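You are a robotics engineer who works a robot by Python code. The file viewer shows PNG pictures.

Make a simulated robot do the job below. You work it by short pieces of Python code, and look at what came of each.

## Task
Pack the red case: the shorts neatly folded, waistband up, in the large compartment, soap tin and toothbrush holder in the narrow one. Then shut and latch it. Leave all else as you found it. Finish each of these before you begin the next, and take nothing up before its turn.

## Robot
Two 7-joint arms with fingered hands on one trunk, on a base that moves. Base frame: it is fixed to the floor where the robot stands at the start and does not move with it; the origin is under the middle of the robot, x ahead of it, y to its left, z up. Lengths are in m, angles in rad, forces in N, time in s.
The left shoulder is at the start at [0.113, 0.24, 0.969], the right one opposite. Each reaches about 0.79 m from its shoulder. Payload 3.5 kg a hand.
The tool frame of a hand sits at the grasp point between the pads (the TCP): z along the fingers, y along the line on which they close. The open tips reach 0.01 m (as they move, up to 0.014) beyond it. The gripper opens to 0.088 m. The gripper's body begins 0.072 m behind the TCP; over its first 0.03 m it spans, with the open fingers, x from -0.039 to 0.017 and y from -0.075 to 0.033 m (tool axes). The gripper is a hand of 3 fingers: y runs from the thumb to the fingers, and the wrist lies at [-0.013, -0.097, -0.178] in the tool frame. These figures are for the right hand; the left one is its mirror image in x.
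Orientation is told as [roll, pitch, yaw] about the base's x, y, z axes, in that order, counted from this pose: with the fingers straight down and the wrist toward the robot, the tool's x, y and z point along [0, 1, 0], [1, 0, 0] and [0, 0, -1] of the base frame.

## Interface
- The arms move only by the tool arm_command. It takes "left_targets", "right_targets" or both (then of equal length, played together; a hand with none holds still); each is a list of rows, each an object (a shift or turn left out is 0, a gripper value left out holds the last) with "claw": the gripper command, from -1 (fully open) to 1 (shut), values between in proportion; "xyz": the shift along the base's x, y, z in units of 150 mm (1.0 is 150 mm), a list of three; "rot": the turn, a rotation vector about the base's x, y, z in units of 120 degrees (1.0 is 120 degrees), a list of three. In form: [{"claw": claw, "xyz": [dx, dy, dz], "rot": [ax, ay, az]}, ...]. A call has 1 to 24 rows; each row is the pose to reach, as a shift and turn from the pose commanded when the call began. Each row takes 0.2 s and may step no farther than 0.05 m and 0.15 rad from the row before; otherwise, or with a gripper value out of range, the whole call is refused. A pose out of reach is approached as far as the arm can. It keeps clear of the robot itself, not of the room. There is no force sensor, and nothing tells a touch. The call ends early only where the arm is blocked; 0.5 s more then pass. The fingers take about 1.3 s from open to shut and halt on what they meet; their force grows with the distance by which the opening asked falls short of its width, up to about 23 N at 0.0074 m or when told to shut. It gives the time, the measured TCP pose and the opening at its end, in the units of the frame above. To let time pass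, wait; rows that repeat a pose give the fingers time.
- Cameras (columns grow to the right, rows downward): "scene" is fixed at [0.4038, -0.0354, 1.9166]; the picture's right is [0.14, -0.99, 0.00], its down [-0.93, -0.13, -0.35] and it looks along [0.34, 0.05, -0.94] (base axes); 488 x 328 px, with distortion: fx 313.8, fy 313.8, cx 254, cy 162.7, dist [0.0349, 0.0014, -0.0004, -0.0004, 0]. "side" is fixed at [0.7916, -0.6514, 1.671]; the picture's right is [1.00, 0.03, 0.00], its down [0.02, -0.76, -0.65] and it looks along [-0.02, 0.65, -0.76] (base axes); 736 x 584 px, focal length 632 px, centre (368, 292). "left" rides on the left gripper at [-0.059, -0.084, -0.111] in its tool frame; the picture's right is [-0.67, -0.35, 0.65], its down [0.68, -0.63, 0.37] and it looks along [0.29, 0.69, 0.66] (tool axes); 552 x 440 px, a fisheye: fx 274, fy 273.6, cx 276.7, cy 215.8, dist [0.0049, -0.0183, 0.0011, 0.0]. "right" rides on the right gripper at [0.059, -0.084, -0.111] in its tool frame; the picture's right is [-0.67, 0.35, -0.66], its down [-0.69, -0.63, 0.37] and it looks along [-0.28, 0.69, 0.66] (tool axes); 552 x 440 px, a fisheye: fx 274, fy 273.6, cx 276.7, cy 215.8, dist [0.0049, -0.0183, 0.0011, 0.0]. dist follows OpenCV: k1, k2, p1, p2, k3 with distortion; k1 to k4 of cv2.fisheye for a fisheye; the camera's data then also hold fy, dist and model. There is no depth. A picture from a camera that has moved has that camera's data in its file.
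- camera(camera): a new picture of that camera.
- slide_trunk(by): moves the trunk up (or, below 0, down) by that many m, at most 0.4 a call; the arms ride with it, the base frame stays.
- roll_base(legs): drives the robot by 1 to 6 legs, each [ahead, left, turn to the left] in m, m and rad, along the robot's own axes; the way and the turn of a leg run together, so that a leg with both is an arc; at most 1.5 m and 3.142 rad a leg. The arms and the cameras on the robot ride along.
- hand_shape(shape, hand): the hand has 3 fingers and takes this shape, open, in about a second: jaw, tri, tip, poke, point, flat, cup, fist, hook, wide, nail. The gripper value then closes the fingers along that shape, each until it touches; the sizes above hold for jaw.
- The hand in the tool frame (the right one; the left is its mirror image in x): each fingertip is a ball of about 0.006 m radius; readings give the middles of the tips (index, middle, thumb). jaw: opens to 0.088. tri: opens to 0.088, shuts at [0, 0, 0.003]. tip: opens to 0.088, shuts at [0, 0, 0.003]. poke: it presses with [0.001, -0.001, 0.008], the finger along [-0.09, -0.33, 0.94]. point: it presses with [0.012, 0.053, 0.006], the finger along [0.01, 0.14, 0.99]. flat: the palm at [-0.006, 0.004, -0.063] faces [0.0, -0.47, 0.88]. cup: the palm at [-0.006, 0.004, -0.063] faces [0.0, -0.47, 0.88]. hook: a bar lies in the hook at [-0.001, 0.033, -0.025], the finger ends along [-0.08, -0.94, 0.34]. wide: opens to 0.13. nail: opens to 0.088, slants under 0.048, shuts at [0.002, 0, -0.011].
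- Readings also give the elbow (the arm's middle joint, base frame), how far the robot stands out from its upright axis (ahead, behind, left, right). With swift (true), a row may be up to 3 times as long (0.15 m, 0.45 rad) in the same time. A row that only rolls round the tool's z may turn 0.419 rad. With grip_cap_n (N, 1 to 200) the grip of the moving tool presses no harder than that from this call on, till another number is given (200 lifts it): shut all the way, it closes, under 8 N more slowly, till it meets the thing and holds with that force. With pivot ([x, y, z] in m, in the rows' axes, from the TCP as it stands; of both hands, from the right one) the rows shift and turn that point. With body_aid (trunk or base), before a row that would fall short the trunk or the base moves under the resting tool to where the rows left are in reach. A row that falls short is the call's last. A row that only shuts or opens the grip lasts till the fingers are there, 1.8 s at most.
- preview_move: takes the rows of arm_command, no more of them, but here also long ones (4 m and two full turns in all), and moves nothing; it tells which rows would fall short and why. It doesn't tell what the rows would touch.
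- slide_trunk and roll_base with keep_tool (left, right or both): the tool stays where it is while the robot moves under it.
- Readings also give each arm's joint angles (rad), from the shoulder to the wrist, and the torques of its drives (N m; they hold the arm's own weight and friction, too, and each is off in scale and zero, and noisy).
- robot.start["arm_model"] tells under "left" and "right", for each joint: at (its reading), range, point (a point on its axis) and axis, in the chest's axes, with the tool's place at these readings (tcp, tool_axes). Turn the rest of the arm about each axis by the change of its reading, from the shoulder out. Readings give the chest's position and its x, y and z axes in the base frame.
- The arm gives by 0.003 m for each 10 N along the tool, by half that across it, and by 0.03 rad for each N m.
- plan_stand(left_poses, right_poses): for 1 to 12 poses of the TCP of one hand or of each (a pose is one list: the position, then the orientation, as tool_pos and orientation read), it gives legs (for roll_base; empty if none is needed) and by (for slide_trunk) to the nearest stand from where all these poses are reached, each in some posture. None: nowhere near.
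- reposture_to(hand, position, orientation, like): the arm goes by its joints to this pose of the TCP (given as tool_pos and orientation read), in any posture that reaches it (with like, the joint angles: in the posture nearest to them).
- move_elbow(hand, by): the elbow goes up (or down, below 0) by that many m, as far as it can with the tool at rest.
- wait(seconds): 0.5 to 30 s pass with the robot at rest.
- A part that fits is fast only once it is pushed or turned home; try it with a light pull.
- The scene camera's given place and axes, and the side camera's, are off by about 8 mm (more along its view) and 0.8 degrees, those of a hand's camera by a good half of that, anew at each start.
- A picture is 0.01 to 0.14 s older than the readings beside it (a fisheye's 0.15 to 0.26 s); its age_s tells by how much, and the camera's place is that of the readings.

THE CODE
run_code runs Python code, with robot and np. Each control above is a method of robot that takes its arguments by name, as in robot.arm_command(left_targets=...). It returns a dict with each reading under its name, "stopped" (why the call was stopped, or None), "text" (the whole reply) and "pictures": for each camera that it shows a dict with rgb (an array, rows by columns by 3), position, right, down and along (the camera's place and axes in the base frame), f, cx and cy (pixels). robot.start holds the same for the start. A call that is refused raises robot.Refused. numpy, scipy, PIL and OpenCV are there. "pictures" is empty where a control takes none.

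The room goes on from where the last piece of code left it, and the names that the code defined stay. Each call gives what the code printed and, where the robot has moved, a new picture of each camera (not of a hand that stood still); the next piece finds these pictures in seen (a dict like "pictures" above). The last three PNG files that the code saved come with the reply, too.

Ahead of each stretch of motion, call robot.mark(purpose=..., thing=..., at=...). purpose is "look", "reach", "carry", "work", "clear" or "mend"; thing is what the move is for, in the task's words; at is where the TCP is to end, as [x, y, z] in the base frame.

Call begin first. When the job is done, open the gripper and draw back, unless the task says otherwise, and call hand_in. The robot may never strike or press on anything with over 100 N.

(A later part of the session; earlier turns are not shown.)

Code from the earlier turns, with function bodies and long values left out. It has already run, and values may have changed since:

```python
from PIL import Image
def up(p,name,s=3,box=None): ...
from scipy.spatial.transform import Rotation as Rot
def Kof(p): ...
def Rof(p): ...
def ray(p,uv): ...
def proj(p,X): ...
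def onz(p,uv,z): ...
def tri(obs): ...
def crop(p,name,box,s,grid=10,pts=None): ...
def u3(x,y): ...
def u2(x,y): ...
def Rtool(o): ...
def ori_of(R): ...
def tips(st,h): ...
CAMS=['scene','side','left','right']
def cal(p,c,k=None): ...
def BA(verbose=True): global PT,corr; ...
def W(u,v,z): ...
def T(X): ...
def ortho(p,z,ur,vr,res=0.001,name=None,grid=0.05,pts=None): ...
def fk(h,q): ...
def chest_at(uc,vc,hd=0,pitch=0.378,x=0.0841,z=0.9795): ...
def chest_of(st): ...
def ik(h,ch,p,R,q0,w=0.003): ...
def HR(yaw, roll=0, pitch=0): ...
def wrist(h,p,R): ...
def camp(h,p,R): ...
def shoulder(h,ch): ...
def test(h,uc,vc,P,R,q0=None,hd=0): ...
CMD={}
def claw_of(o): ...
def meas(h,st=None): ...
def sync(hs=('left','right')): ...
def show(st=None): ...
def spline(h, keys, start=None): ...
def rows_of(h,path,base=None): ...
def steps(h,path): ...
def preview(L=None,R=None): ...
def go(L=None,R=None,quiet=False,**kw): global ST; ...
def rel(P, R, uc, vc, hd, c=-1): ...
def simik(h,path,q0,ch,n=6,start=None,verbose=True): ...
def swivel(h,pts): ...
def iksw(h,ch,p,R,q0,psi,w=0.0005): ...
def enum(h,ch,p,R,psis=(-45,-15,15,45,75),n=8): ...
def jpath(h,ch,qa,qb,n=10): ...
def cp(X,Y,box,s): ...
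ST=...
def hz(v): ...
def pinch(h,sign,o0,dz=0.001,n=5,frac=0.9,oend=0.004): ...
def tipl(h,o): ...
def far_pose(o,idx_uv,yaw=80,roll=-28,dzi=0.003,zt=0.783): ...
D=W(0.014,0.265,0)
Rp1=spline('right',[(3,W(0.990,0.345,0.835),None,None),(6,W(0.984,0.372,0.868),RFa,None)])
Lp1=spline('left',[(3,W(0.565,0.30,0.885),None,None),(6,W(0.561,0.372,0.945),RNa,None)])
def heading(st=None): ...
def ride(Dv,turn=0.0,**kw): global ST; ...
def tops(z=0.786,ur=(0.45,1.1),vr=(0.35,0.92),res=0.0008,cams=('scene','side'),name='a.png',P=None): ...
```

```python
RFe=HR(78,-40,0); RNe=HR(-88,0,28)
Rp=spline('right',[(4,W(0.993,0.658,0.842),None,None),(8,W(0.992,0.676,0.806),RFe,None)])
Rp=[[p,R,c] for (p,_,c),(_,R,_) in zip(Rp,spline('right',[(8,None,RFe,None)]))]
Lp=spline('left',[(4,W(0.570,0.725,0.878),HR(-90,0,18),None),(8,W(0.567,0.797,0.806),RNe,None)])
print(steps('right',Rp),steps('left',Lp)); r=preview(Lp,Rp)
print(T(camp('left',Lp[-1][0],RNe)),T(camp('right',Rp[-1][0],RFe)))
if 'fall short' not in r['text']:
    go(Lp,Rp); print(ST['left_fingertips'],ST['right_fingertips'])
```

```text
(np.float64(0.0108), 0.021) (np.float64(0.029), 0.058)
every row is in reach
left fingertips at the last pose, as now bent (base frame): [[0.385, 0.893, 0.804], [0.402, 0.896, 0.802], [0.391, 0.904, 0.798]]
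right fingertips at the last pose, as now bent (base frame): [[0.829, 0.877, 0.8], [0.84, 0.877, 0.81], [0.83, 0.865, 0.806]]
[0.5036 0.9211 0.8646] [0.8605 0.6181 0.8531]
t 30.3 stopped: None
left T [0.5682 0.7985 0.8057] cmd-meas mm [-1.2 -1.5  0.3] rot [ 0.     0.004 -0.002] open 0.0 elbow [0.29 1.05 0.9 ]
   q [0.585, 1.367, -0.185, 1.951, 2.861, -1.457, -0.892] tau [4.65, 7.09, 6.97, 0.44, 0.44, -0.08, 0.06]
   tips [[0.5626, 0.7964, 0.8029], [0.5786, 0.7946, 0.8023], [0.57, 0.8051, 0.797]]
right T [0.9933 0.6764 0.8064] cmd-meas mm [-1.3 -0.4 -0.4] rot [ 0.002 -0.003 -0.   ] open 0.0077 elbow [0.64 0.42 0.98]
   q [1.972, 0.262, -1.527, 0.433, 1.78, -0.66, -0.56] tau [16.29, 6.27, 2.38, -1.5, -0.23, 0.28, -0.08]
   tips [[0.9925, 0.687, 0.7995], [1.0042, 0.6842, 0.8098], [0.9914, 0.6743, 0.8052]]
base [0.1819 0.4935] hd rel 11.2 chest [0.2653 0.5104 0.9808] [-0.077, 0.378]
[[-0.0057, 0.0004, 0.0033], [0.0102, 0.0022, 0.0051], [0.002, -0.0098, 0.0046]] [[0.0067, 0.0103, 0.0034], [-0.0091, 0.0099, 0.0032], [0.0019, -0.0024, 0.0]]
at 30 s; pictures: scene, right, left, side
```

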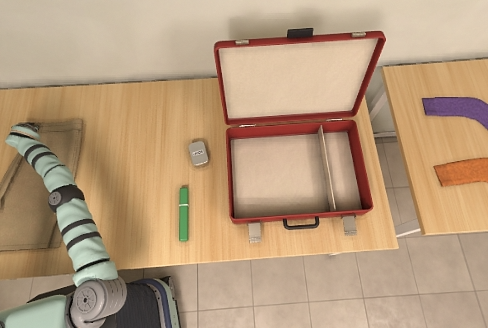

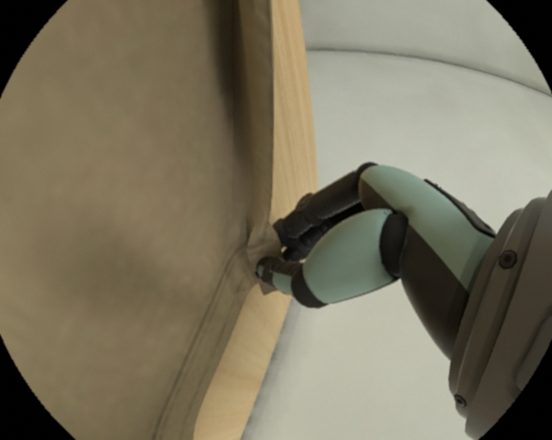

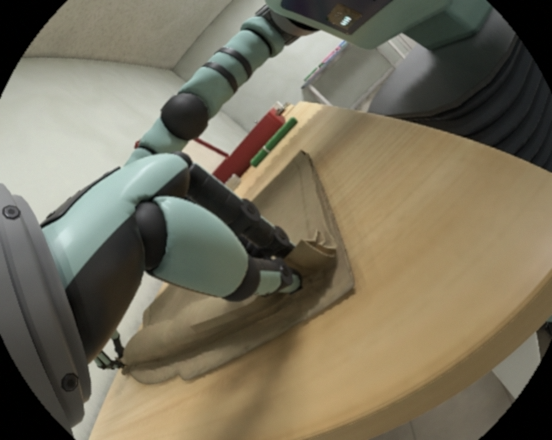

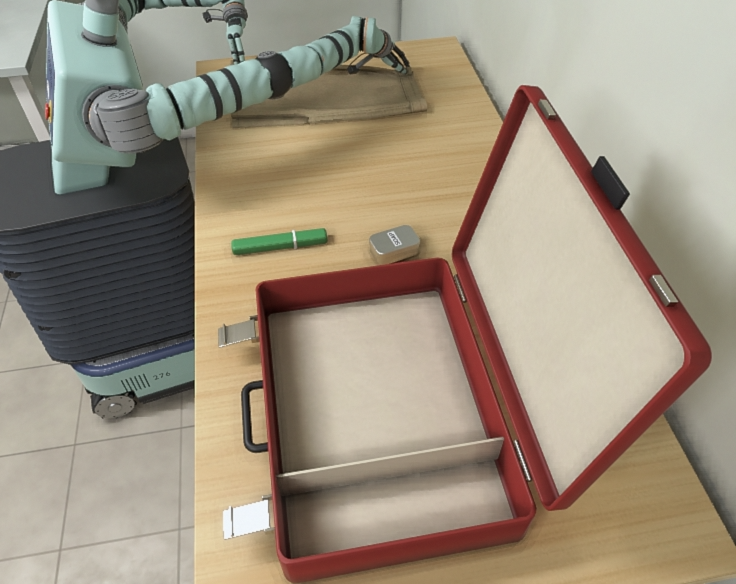

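```python
tops(z=0.79)
crop(seen['left'],'b.png',(90,130,380,400),4.5)
crop(seen['right'],'c.png',(130,0,340,330),4)
```

```text
at 30 s; pictures: a.png, b.png, c.png
```

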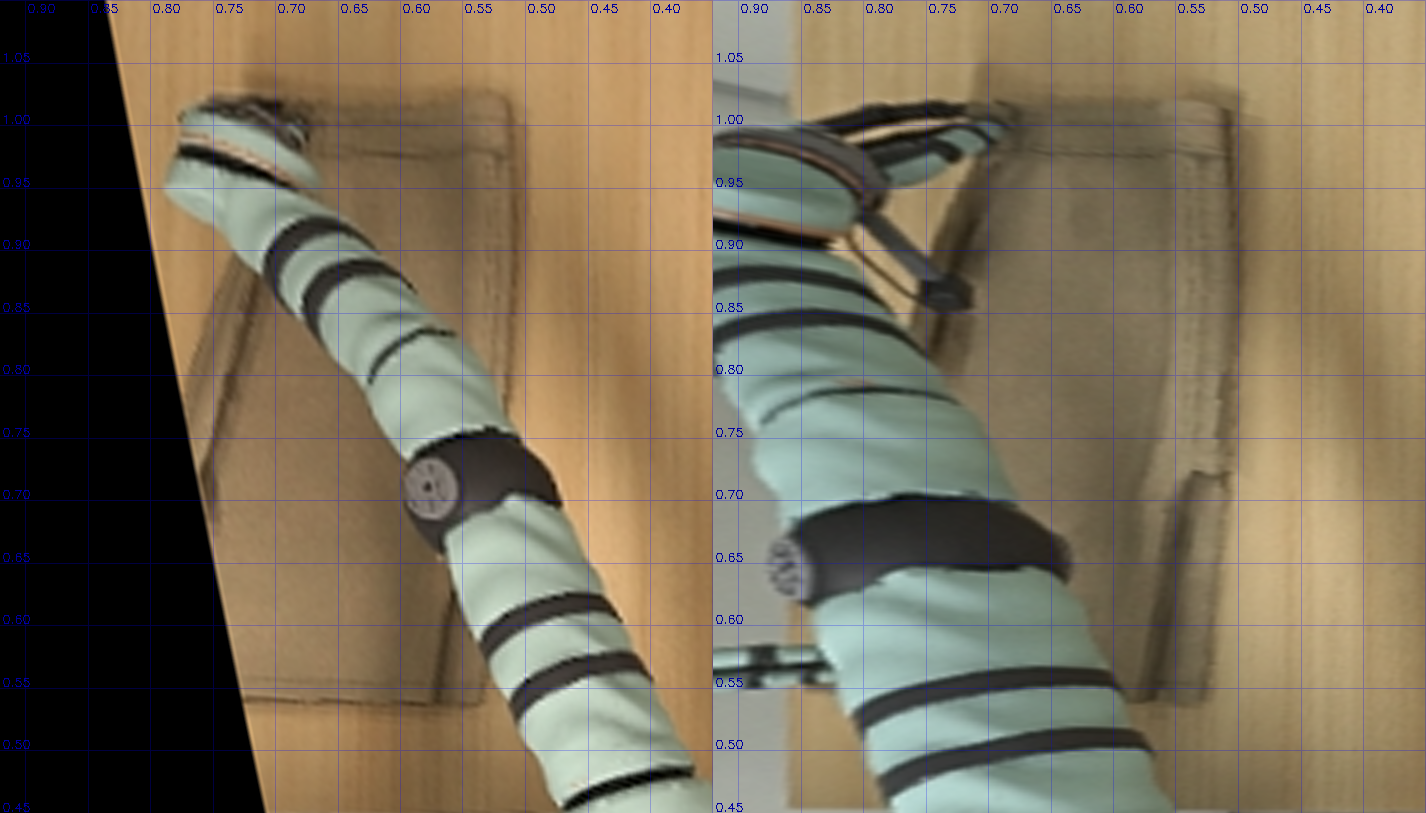

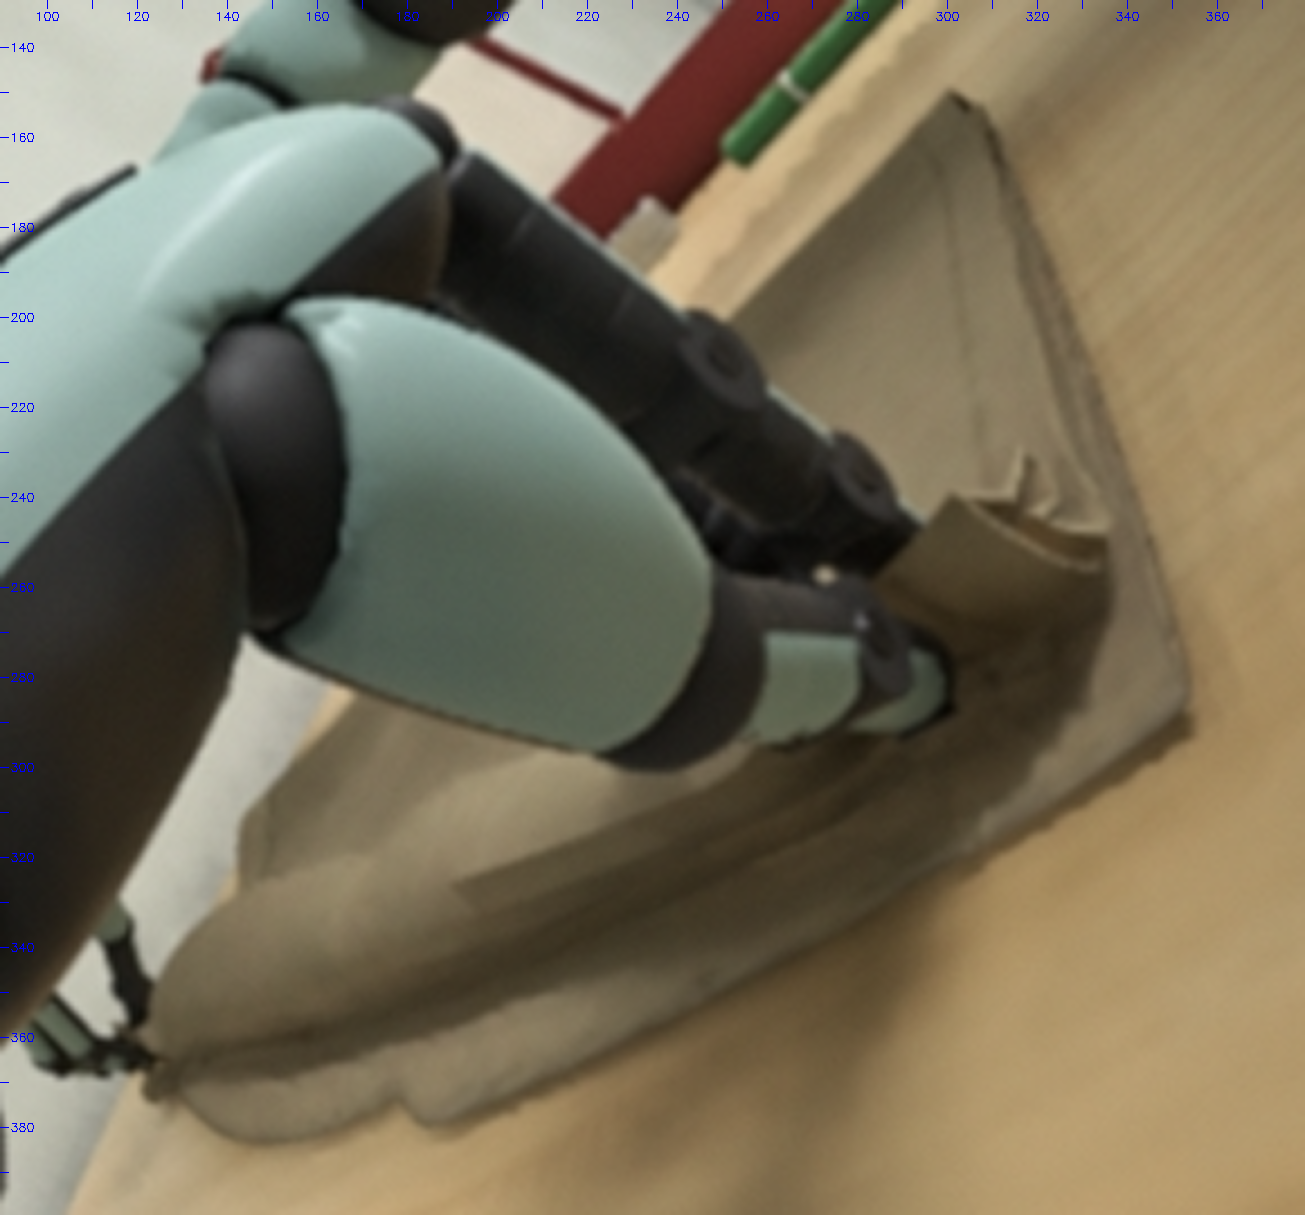

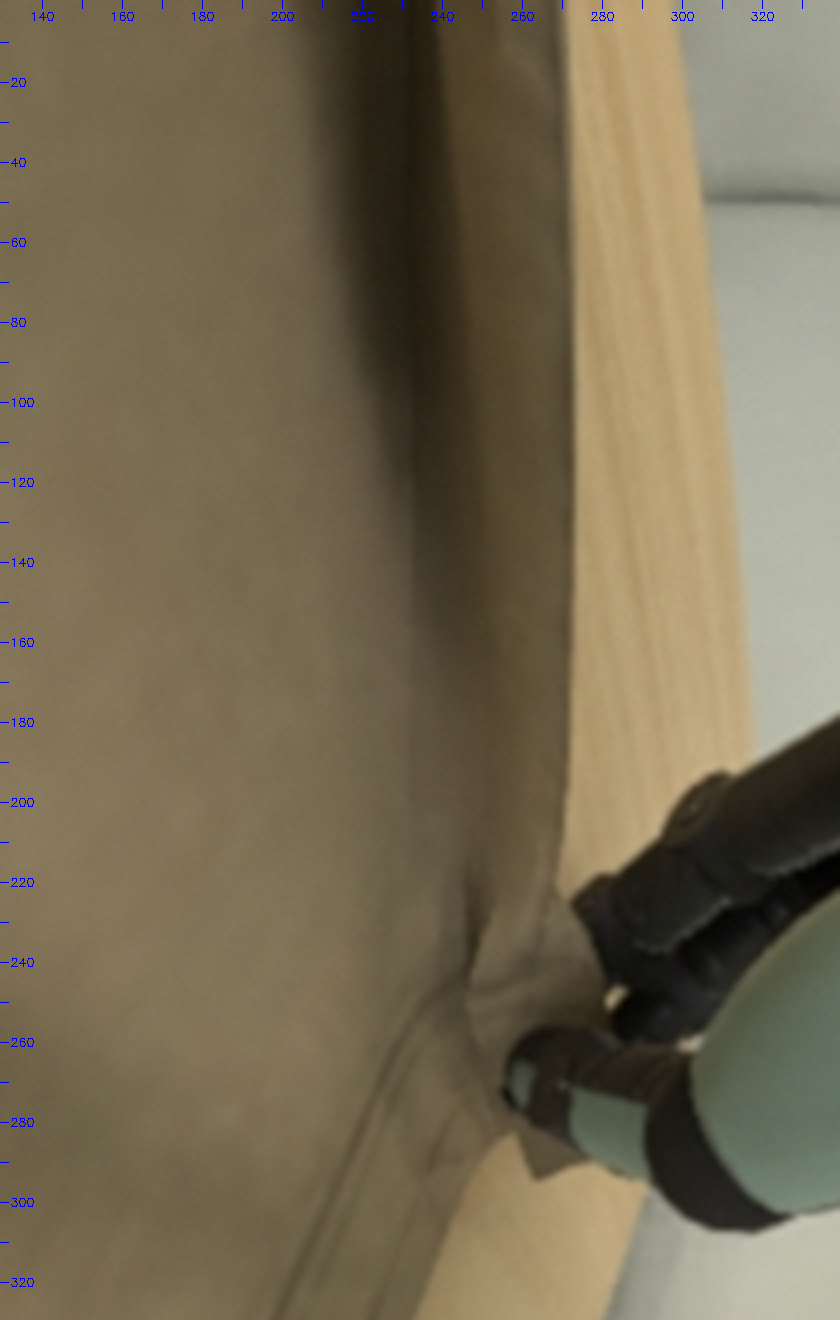

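```python
Rp=spline('right',[(4,W(0.990,0.595,0.878),HR(80,-37,0),None),(7,W(0.988,0.525,0.932),None,None),(9,W(0.988,0.497,0.936),HR(80,-34,-5),None)])
Lp=spline('left',[(4,W(0.569,0.675,0.915),HR(-86,0,20),None),(7,W(0.572,0.565,1.005),None,None),(9,W(0.572,0.515,1.030),HR(-84,0,15),None)])
print(steps('right',Rp),steps('left',Lp)); r=preview(Lp,Rp)
if 'fall short' not in r['text']:
    robot.mark(purpose='mend',thing='shorts',at=W(0.992,0.646,0.806).tolist())
    go(Lp,Rp); print(ST['left_fingertips'],ST['right_fingertips'])
```

```text
(np.float64(0.0328), 0.051) (np.float64(0.0512), 0.047)
every row is in reach
left fingertips at the last pose, as now bent (base frame): [[0.449, 0.619, 1.027], [0.466, 0.622, 1.026], [0.453, 0.631, 1.023]]
right fingertips at the last pose, as now bent (base frame): [[0.861, 0.7, 0.93], [0.873, 0.701, 0.938], [0.863, 0.689, 0.936]]
Traceback (most recent call last):
  File "code34", line 7, in <module>
    go(Lp,Rp); print(ST['left_fingertips'],ST['right_fingertips'])
    ~~^^^^^^^
  File "code11", line 51, in go
    ST=robot.arm_command(**kw)
Refused: row 6 steps farther than a row can; nothing moved
at 30 s; pictures: scene, side
```

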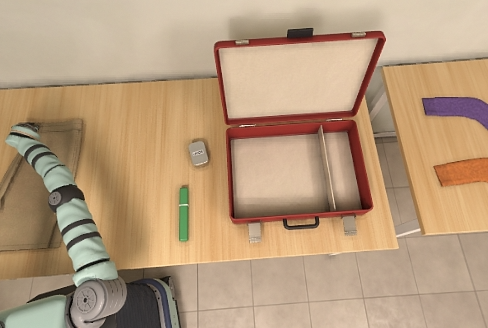

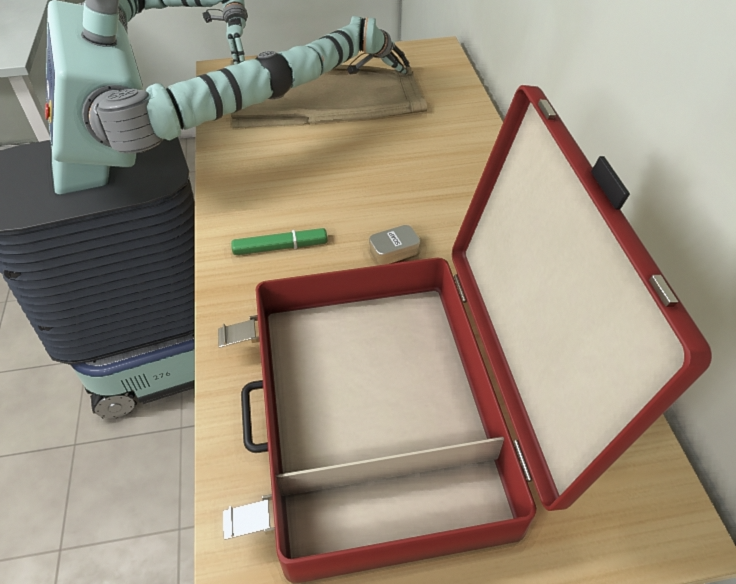

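```python
Rp=spline('right',[(5,W(0.990,0.595,0.878),HR(80,-37,0),None),(9,W(0.988,0.525,0.932),None,None),(11,W(0.988,0.497,0.936),HR(80,-34,-5),None)])
Lp=spline('left',[(5,W(0.569,0.675,0.915),HR(-86,0,20),None),(9,W(0.572,0.565,1.005),None,None),(11,W(0.572,0.515,1.030),HR(-84,0,15),None)])
print(steps('right',Rp),steps('left',Lp))
go(Lp,Rp); print(ST['left_fingertips'],ST['right_fingertips'])
```

```text
(np.float64(0.0247), 0.051) (np.float64(0.0374), 0.047)
t 33.7 stopped: None
left T [0.572  0.5137 1.0299] cmd-meas mm [0.  1.3 0.1] rot [0.005 0.002 0.   ] open 0.0 elbow [0.52 0.91 1.06]
   q [1.995, 0.906, -0.789, 2.039, 2.316, -1.25, 0.401] tau [9.04, 2.23, 7.27, -1.32, 0.03, 0.35, 0.03]
   tips [[0.5672, 0.5116, 1.0265], [0.5825, 0.5113, 1.0256], [0.5734, 0.523, 1.023]]
right T [0.9867 0.4976 0.9352] cmd-meas mm [ 1.3 -0.6  0.8] rot [-0.001  0.004 -0.003] open 0.0033 elbow [0.66 0.25 1.06]
   q [2.093, 0.902, -1.447, 1.026, 2.026, -1.042, -0.548] tau [15.37, 4.71, 4.96, -0.9, -0.19, 0.45, 0.04]
   tips [[0.9862, 0.5067, 0.9277], [0.9984, 0.5038, 0.9369], [0.9859, 0.4951, 0.9332]]
base [0.1819 0.4934] hd rel 11.2 chest [0.2677 0.5104 0.9807] [-0.077, 0.378]
[[-0.005, 0.0006, 0.0037], [0.0102, 0.0022, 0.0051], [0.0024, -0.0106, 0.0043]] [[0.0055, 0.0094, 0.0044], [-0.0099, 0.0079, 0.0039], [0.0016, -0.0025, 0.0016]]
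at 34 s; pictures: scene, right, left, side
```

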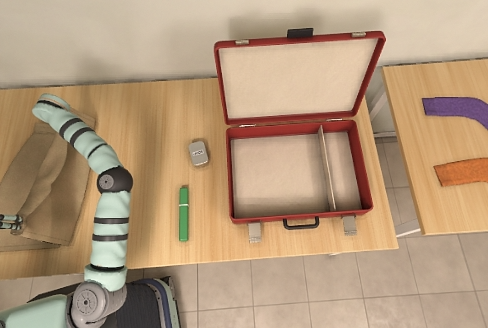

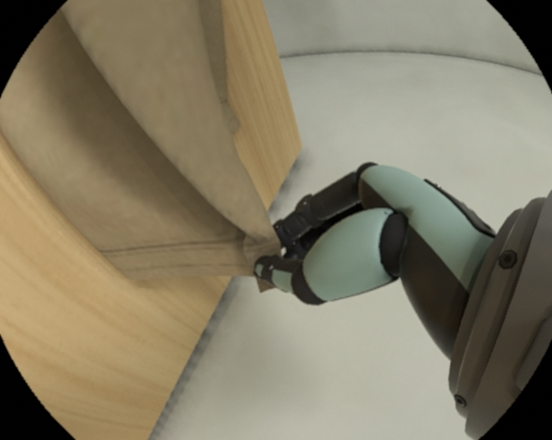

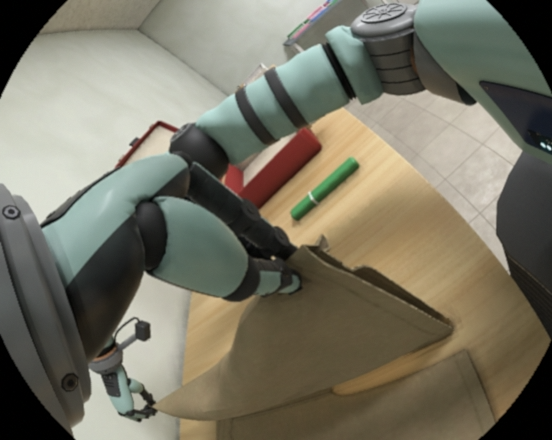

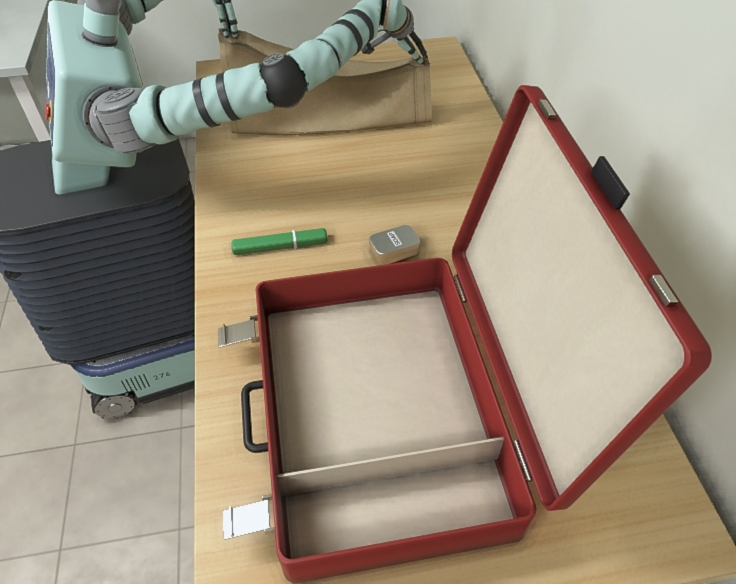

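```python
tops(z=0.786,cams=('scene','left'))
crop(seen['right'],'b.png',(60,100,340,330),4.5)
crop(seen['left'],'c.png',(130,210,520,440),3.6)
```

```text
at 34 s; pictures: a.png, b.png, c.png
```

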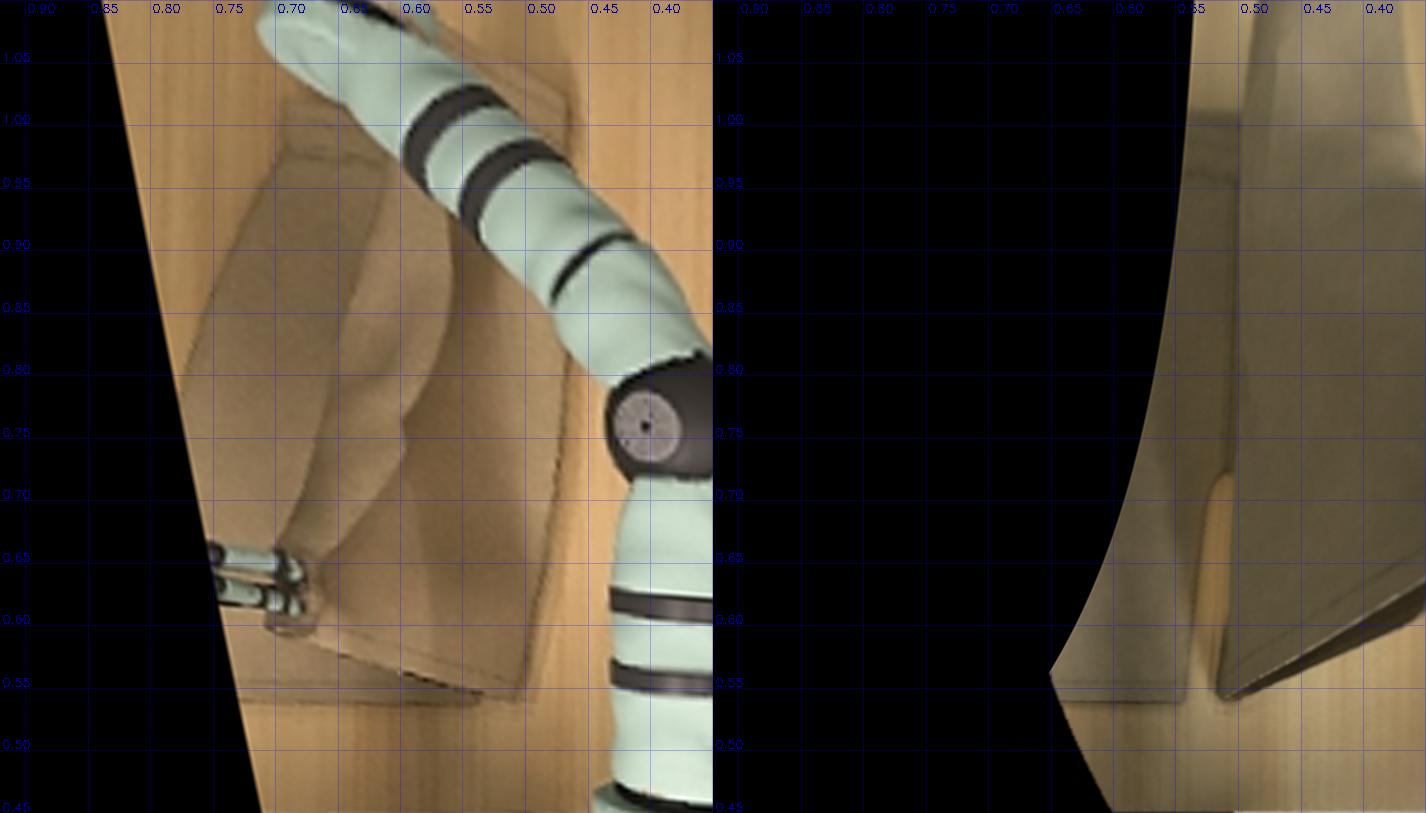

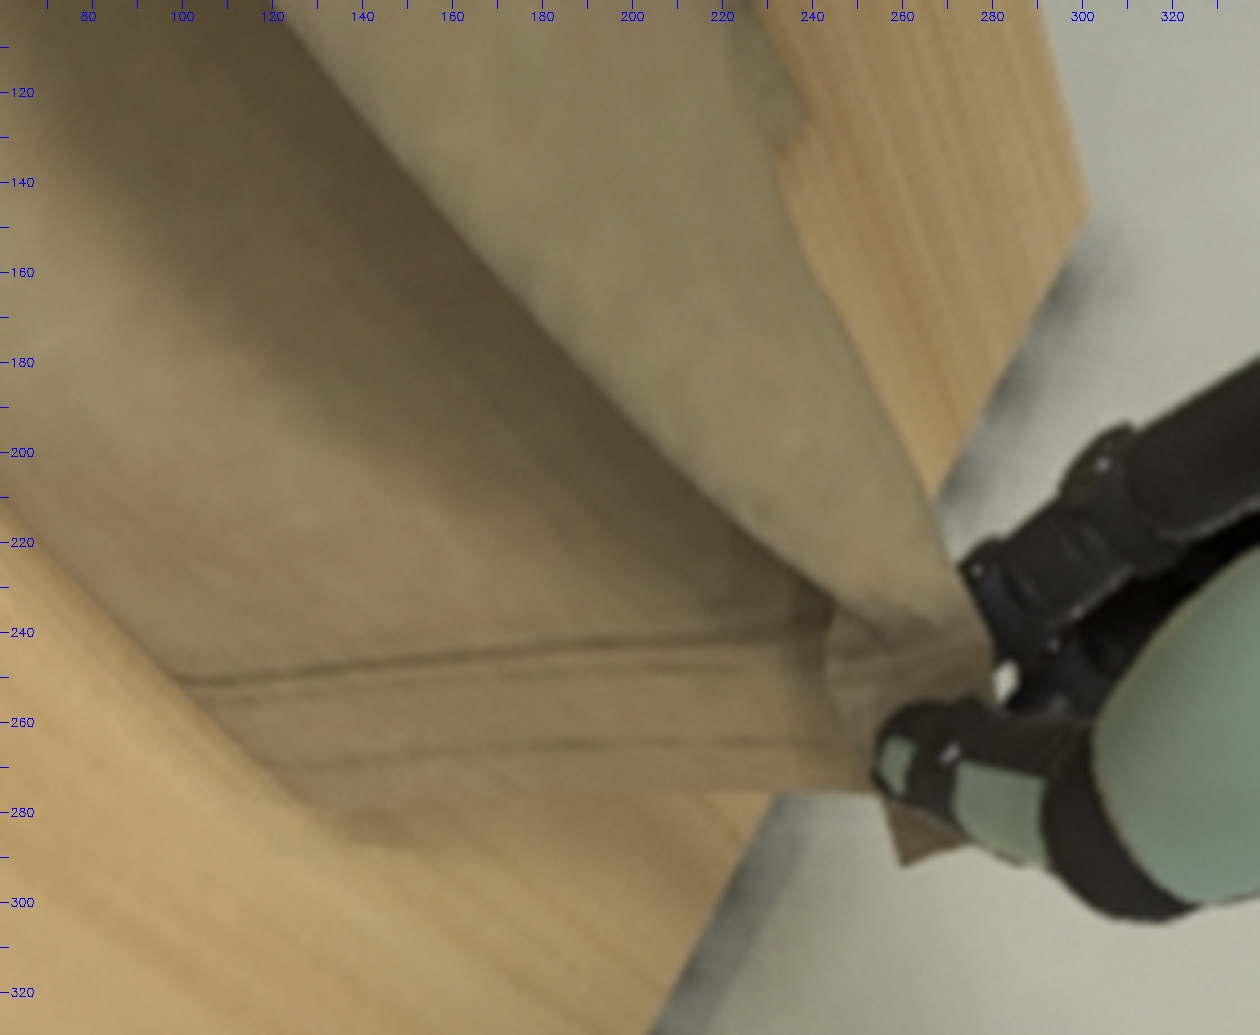

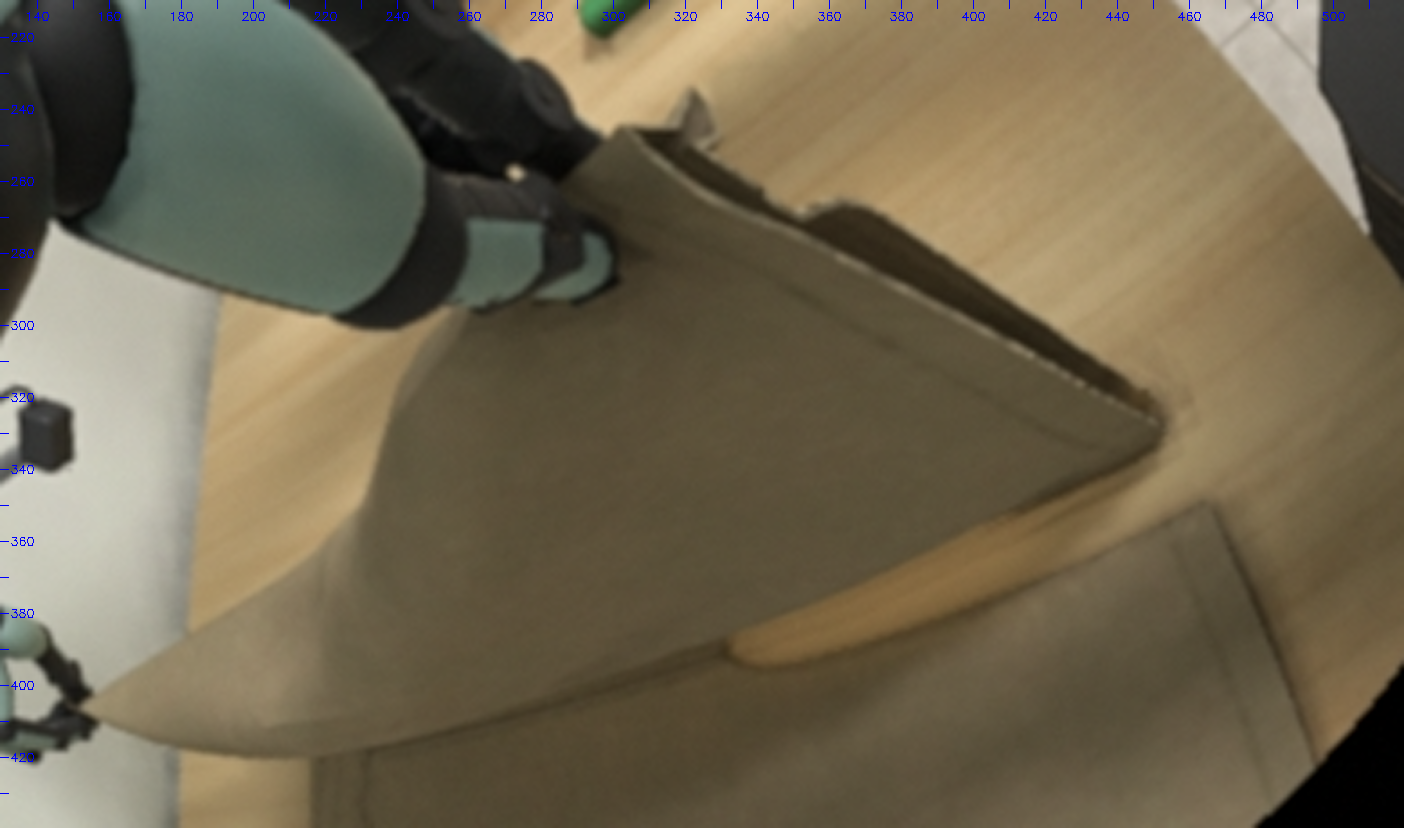

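```python
Rp=spline('right',[(2,W(0.989,0.522,0.922),None,None),(6,W(0.991,0.588,0.858),HR(82,-37,-6),None),(10,W(0.992,0.647,0.806),HR(80,-40,-6),None)])
Lp=spline('left',[(2,W(0.570,0.548,1.018),None,None),(6,W(0.568,0.655,0.902),HR(-84,0,20),None),(10,W(0.567,0.764,0.807),HR(-84,0,25),None)])
print(steps('right',Rp),steps('left',Lp)); r=preview(Lp,Rp)
if 'fall short' not in r['text']:
    robot.mark(purpose='work',thing='shorts',at=W(0.992,0.647,0.806).tolist())
    go(Lp,Rp); print(ST['left_fingertips'],ST['right_fingertips'])
    PP={c:robot.camera(camera=c)['pictures'][c] for c in CAMS}
    tops(z=0.79,P=PP)
    crop(PP['left'],'b.png',(90,130,400,420),4)
```

```text
(np.float64(0.0251), 0.017) (np.float64(0.0456), 0.022)
every row is in reach
left fingertips at the last pose, as now bent (base frame): [[0.393, 0.862, 0.804], [0.409, 0.864, 0.803], [0.398, 0.872, 0.799]]
right fingertips at the last pose, as now bent (base frame): [[0.835, 0.848, 0.799], [0.847, 0.847, 0.81], [0.836, 0.836, 0.805]]
t 37.6 stopped: None
left T [0.5673 0.7656 0.8084] cmd-meas mm [-0.3 -1.6 -1.4] rot [0.002 0.004 0.002] open 0.0 elbow [0.3  1.04 0.9 ]
   q [0.604, 1.368, -0.194, 2.093, 2.676, -1.274, -0.777] tau [5.03, 6.42, 7.07, 0.52, 0.51, 0.03, 0.05]
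   tips [[0.5626, 0.763, 0.8053], [0.5779, 0.7625, 0.8048], [0.569, 0.7736, 0.8]]
right T [0.9914 0.6461 0.805 ] cmd-meas mm [0.6 0.9 1. ] rot [-0.001  0.002 -0.002] open 0.0032 elbow [0.66 0.39 0.99]
   q [1.976, 0.374, -1.546, 0.592, 1.759, -0.744, -0.534] tau [16.16, 5.74, 2.96, -1.44, -0.2, 0.26, -0.07]
   tips [[0.9915, 0.6548, 0.7972], [1.0027, 0.6525, 0.8076], [0.9907, 0.6435, 0.803]]
base [0.1819 0.4935] hd rel 11.2 chest [0.2667 0.5101 0.9798] [-0.077, 0.378]
[[-0.005, 0.0006, 0.0037], [0.0102, 0.0022, 0.0051], [0.0024, -0.0106, 0.0043]] [[0.0055, 0.0094, 0.0044], [-0.0099, 0.0079, 0.0039], [0.0016, -0.0025, 0.0016]]
at 38 s; pictures: scene, right, left, side, a.png, b.png
```

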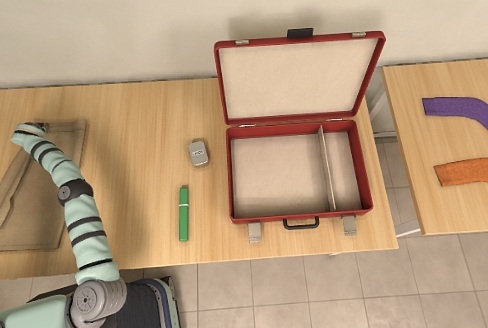

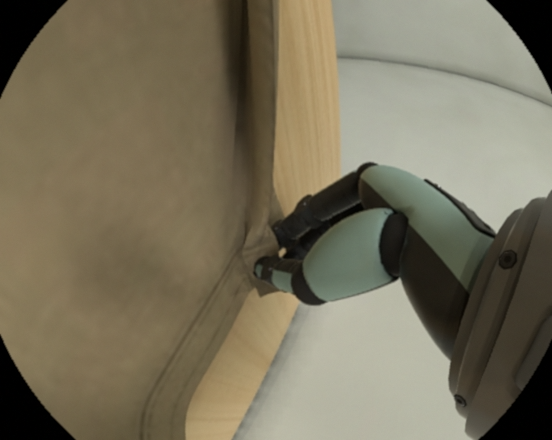

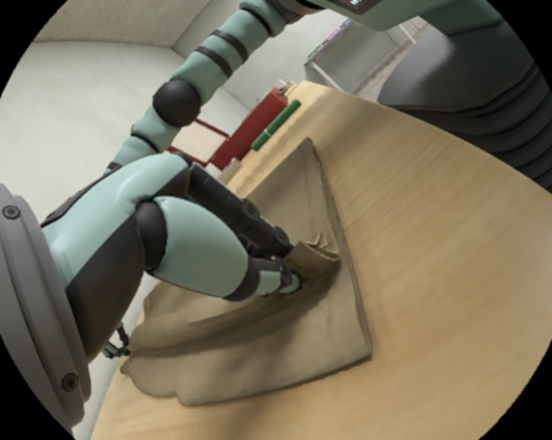

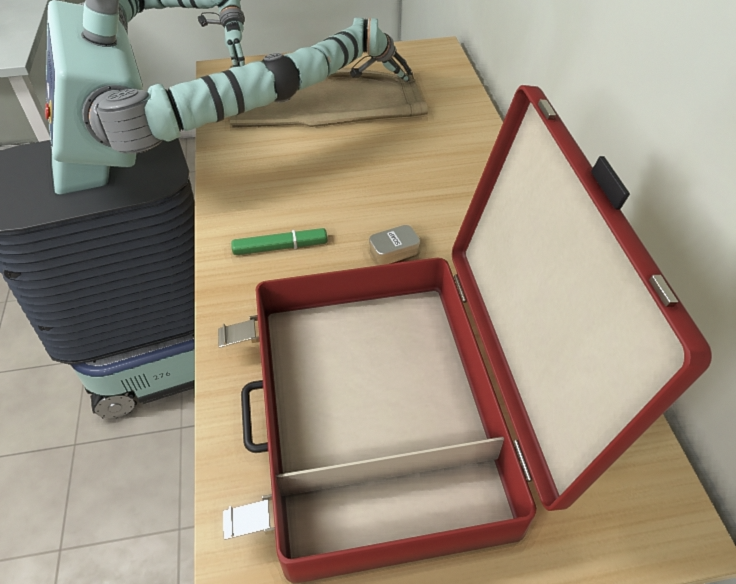

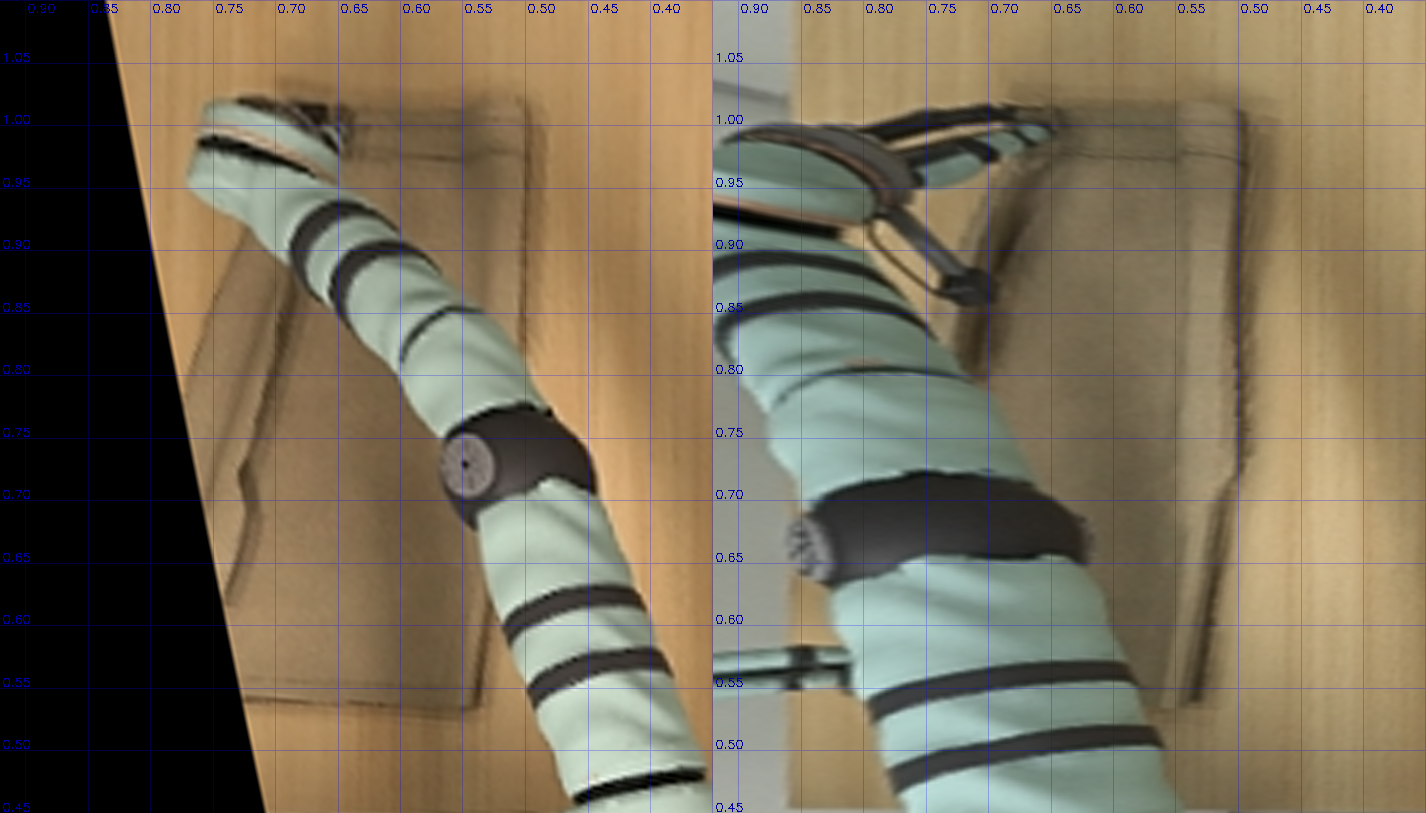

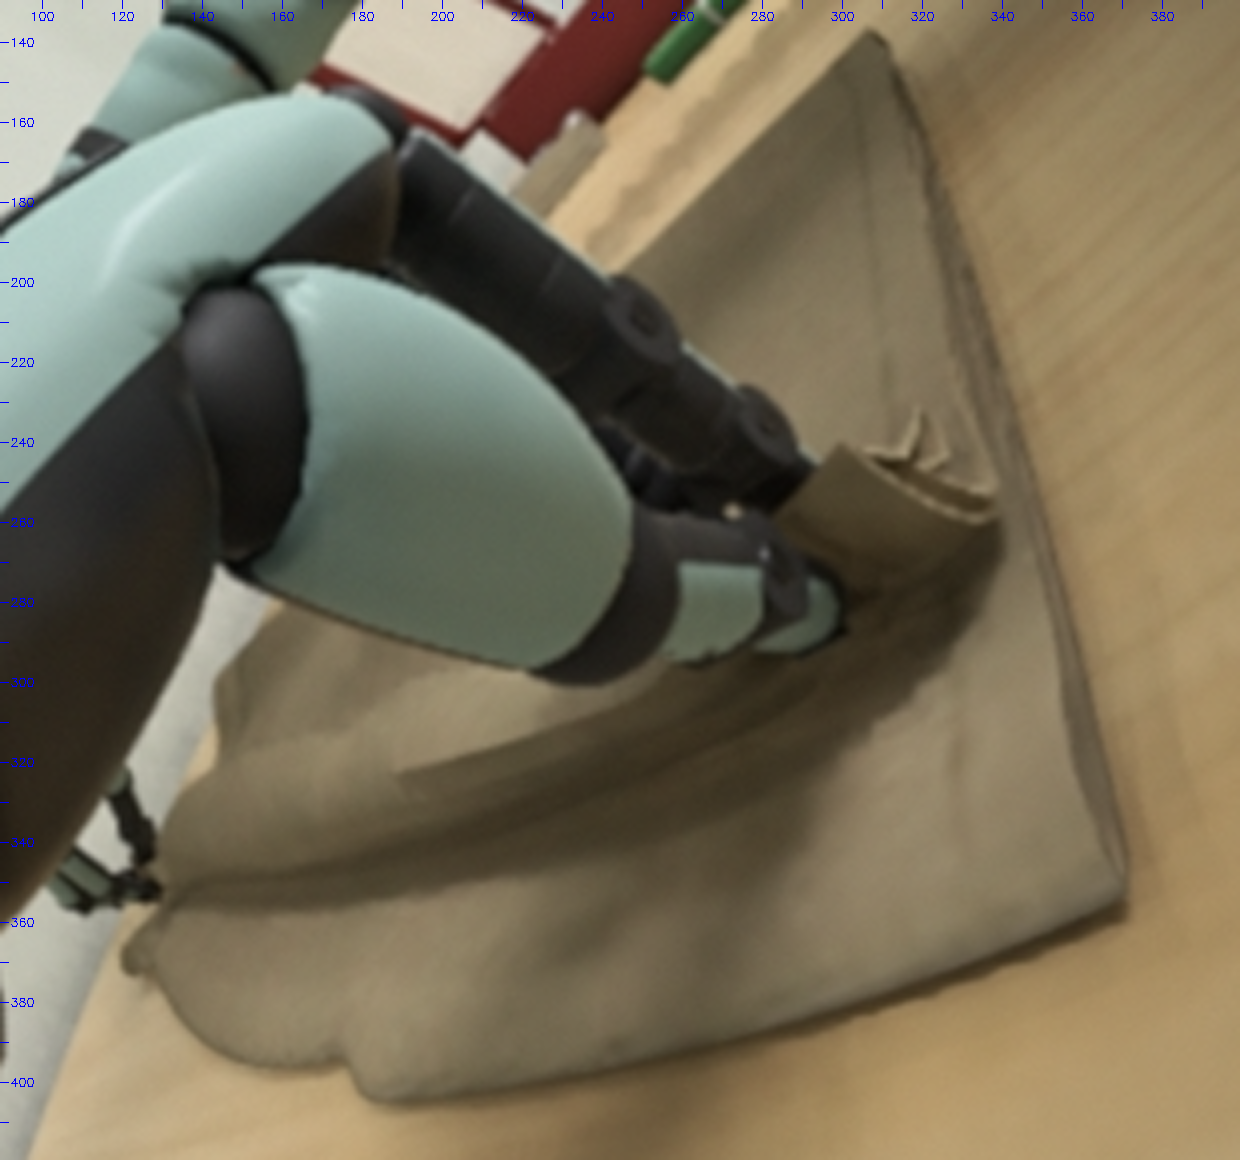

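```python
RRh=HR(90,0,4); RLh=HR(-90,0,4)
c3=claw_of(0.03); c4=claw_of(0.045); c5=claw_of(0.05)
Rp=spline('right',[(3,W(0.992,0.663,0.807),None,c3),(5,W(0.990,0.682,0.815),None,c3),(7,W(0.982,0.688,0.85),None,c3),(11,W(0.89,0.61,0.885),HR(85,-20,0),c5),(16,W(0.78,0.515,0.865),RRh,c5)])
Lp=spline('left',[(3,W(0.567,0.787,0.812),None,c4),(5,W(0.567,0.815,0.822),None,c4),(7,W(0.572,0.83,0.855),None,c4),(11,W(0.66,0.81,0.885),HR(-87,0,14),c5),(16,W(0.78,0.77,0.865),RLh,c5)])
print(steps('right',Rp),steps('left',Lp)); r=preview(Lp,Rp)
if 'fall short' not in r['text']:
    robot.mark(purpose='clear',thing='shorts',at=W(0.78,0.515,0.865).tolist())
    go(Lp,Rp)
    PP={c:robot.camera(camera=c)['pictures'][c] for c in CAMS}
    tops(z=0.79,P=PP); tops(z=0.79,P=PP,cams=('left','right'),name='b.png')
```

```text
(np.float64(0.0392), 0.093) (np.float64(0.0299), 0.05)
right hand would fall short: row 4, 5, 6 (row 4: the arm is stretched; short by 0.009 m and 0.0 rad; another posture of the arm reaches the last pose; with body_aid the robot looks for a place from which the rows are in reach)
left fingertips at the last pose, as now bent (base frame): [[0.6, 0.913, 0.862], [0.616, 0.915, 0.86], [0.606, 0.925, 0.86]]
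right fingertips at the last pose, as now bent (base frame): [[0.649, 0.674, 0.862], [0.665, 0.676, 0.863], [0.656, 0.663, 0.864]]
at 38 s; pictures: scene, side
```

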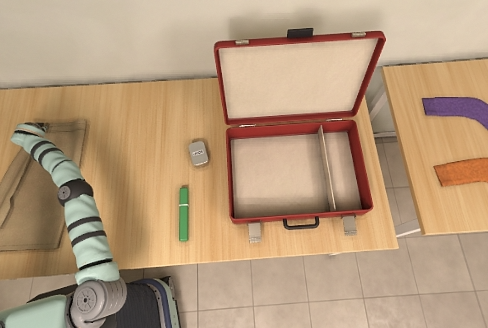

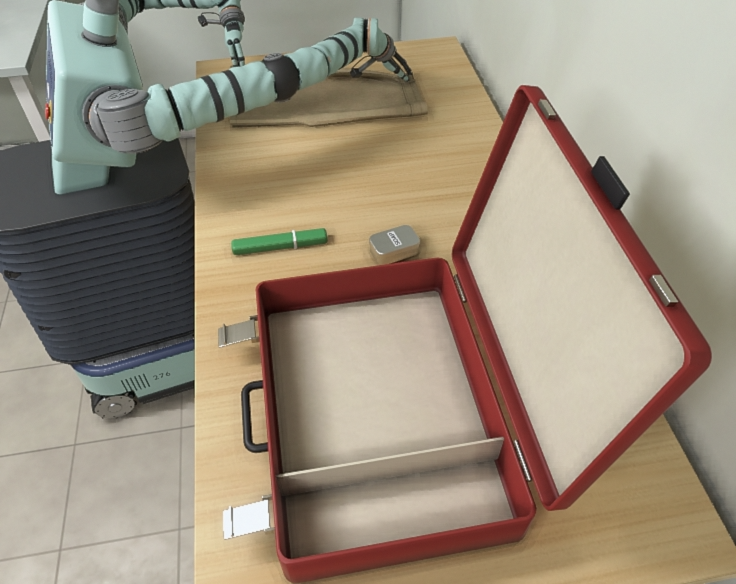

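```python
Rp=spline('right',[(3,W(0.991,0.663,0.807),HR(78,-40,0),c3),(5,W(0.987,0.680,0.816),HR(76,-41,6),c3),(7,W(0.978,0.685,0.85),HR(76,-40,6),c3),(11,W(0.885,0.61,0.885),HR(83,-20,5),c5),(16,W(0.78,0.515,0.865),RRh,c5)])
print(steps('right',Rp),steps('left',Lp)); r=preview(Lp,Rp)
def snap():
    return {c:robot.camera(camera=c)['pictures'][c] for c in CAMS}
if 'fall short' not in r['text']:
    robot.mark(purpose='clear',thing='shorts',at=W(0.78,0.515,0.865).tolist())
    go(Lp,Rp)
    PP=snap()
    tops(z=0.79,P=PP); tops(z=0.79,P=PP,cams=('left','right'),name='b.png')
```

```text
(np.float64(0.0387), 0.095) (np.float64(0.0299), 0.05)
every row is in reach
left fingertips at the last pose, as now bent (base frame): [[0.6, 0.913, 0.862], [0.616, 0.915, 0.86], [0.606, 0.925, 0.86]]
right fingertips at the last pose, as now bent (base frame): [[0.649, 0.674, 0.862], [0.665, 0.676, 0.863], [0.656, 0.663, 0.864]]
t 42.3 stopped: None
left T [0.78   0.7716 0.8637] cmd-meas mm [ 0.  -1.6  1.3] rot [ 0.001 -0.004  0.002] open 0.048 elbow [0.52 0.93 0.95]
   q [1.597, 0.852, -0.639, 1.11, 2.573, -2.054, -0.435] tau [11.85, 3.83, 6.35, 0.91, 0.4, 0.21, 0.02]
   tips [[0.7747, 0.7406, 0.8632], [0.7894, 0.74, 0.8634], [0.7803, 0.802, 0.8588]]
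right T [0.7823 0.5135 0.8664] cmd-meas mm [-2.3  1.5 -1.4] rot [-0.002  0.     0.003] open 0.0483 elbow [0.63 0.16 1.05]
   q [1.976, 1.189, -1.438, 1.669, 2.457, -1.04, -0.339] tau [11.85, 3.71, 5.87, -0.63, 0.04, 0.4, 0.02]
   tips [[0.7788, 0.5456, 0.8639], [0.7911, 0.5446, 0.8656], [0.7816, 0.4828, 0.8619]]
base [0.1819 0.4934] hd rel 11.2 chest [0.2681 0.5104 0.9797] [-0.077, 0.378]
at 42 s; pictures: scene, right, left, side, a.png, b.png
```

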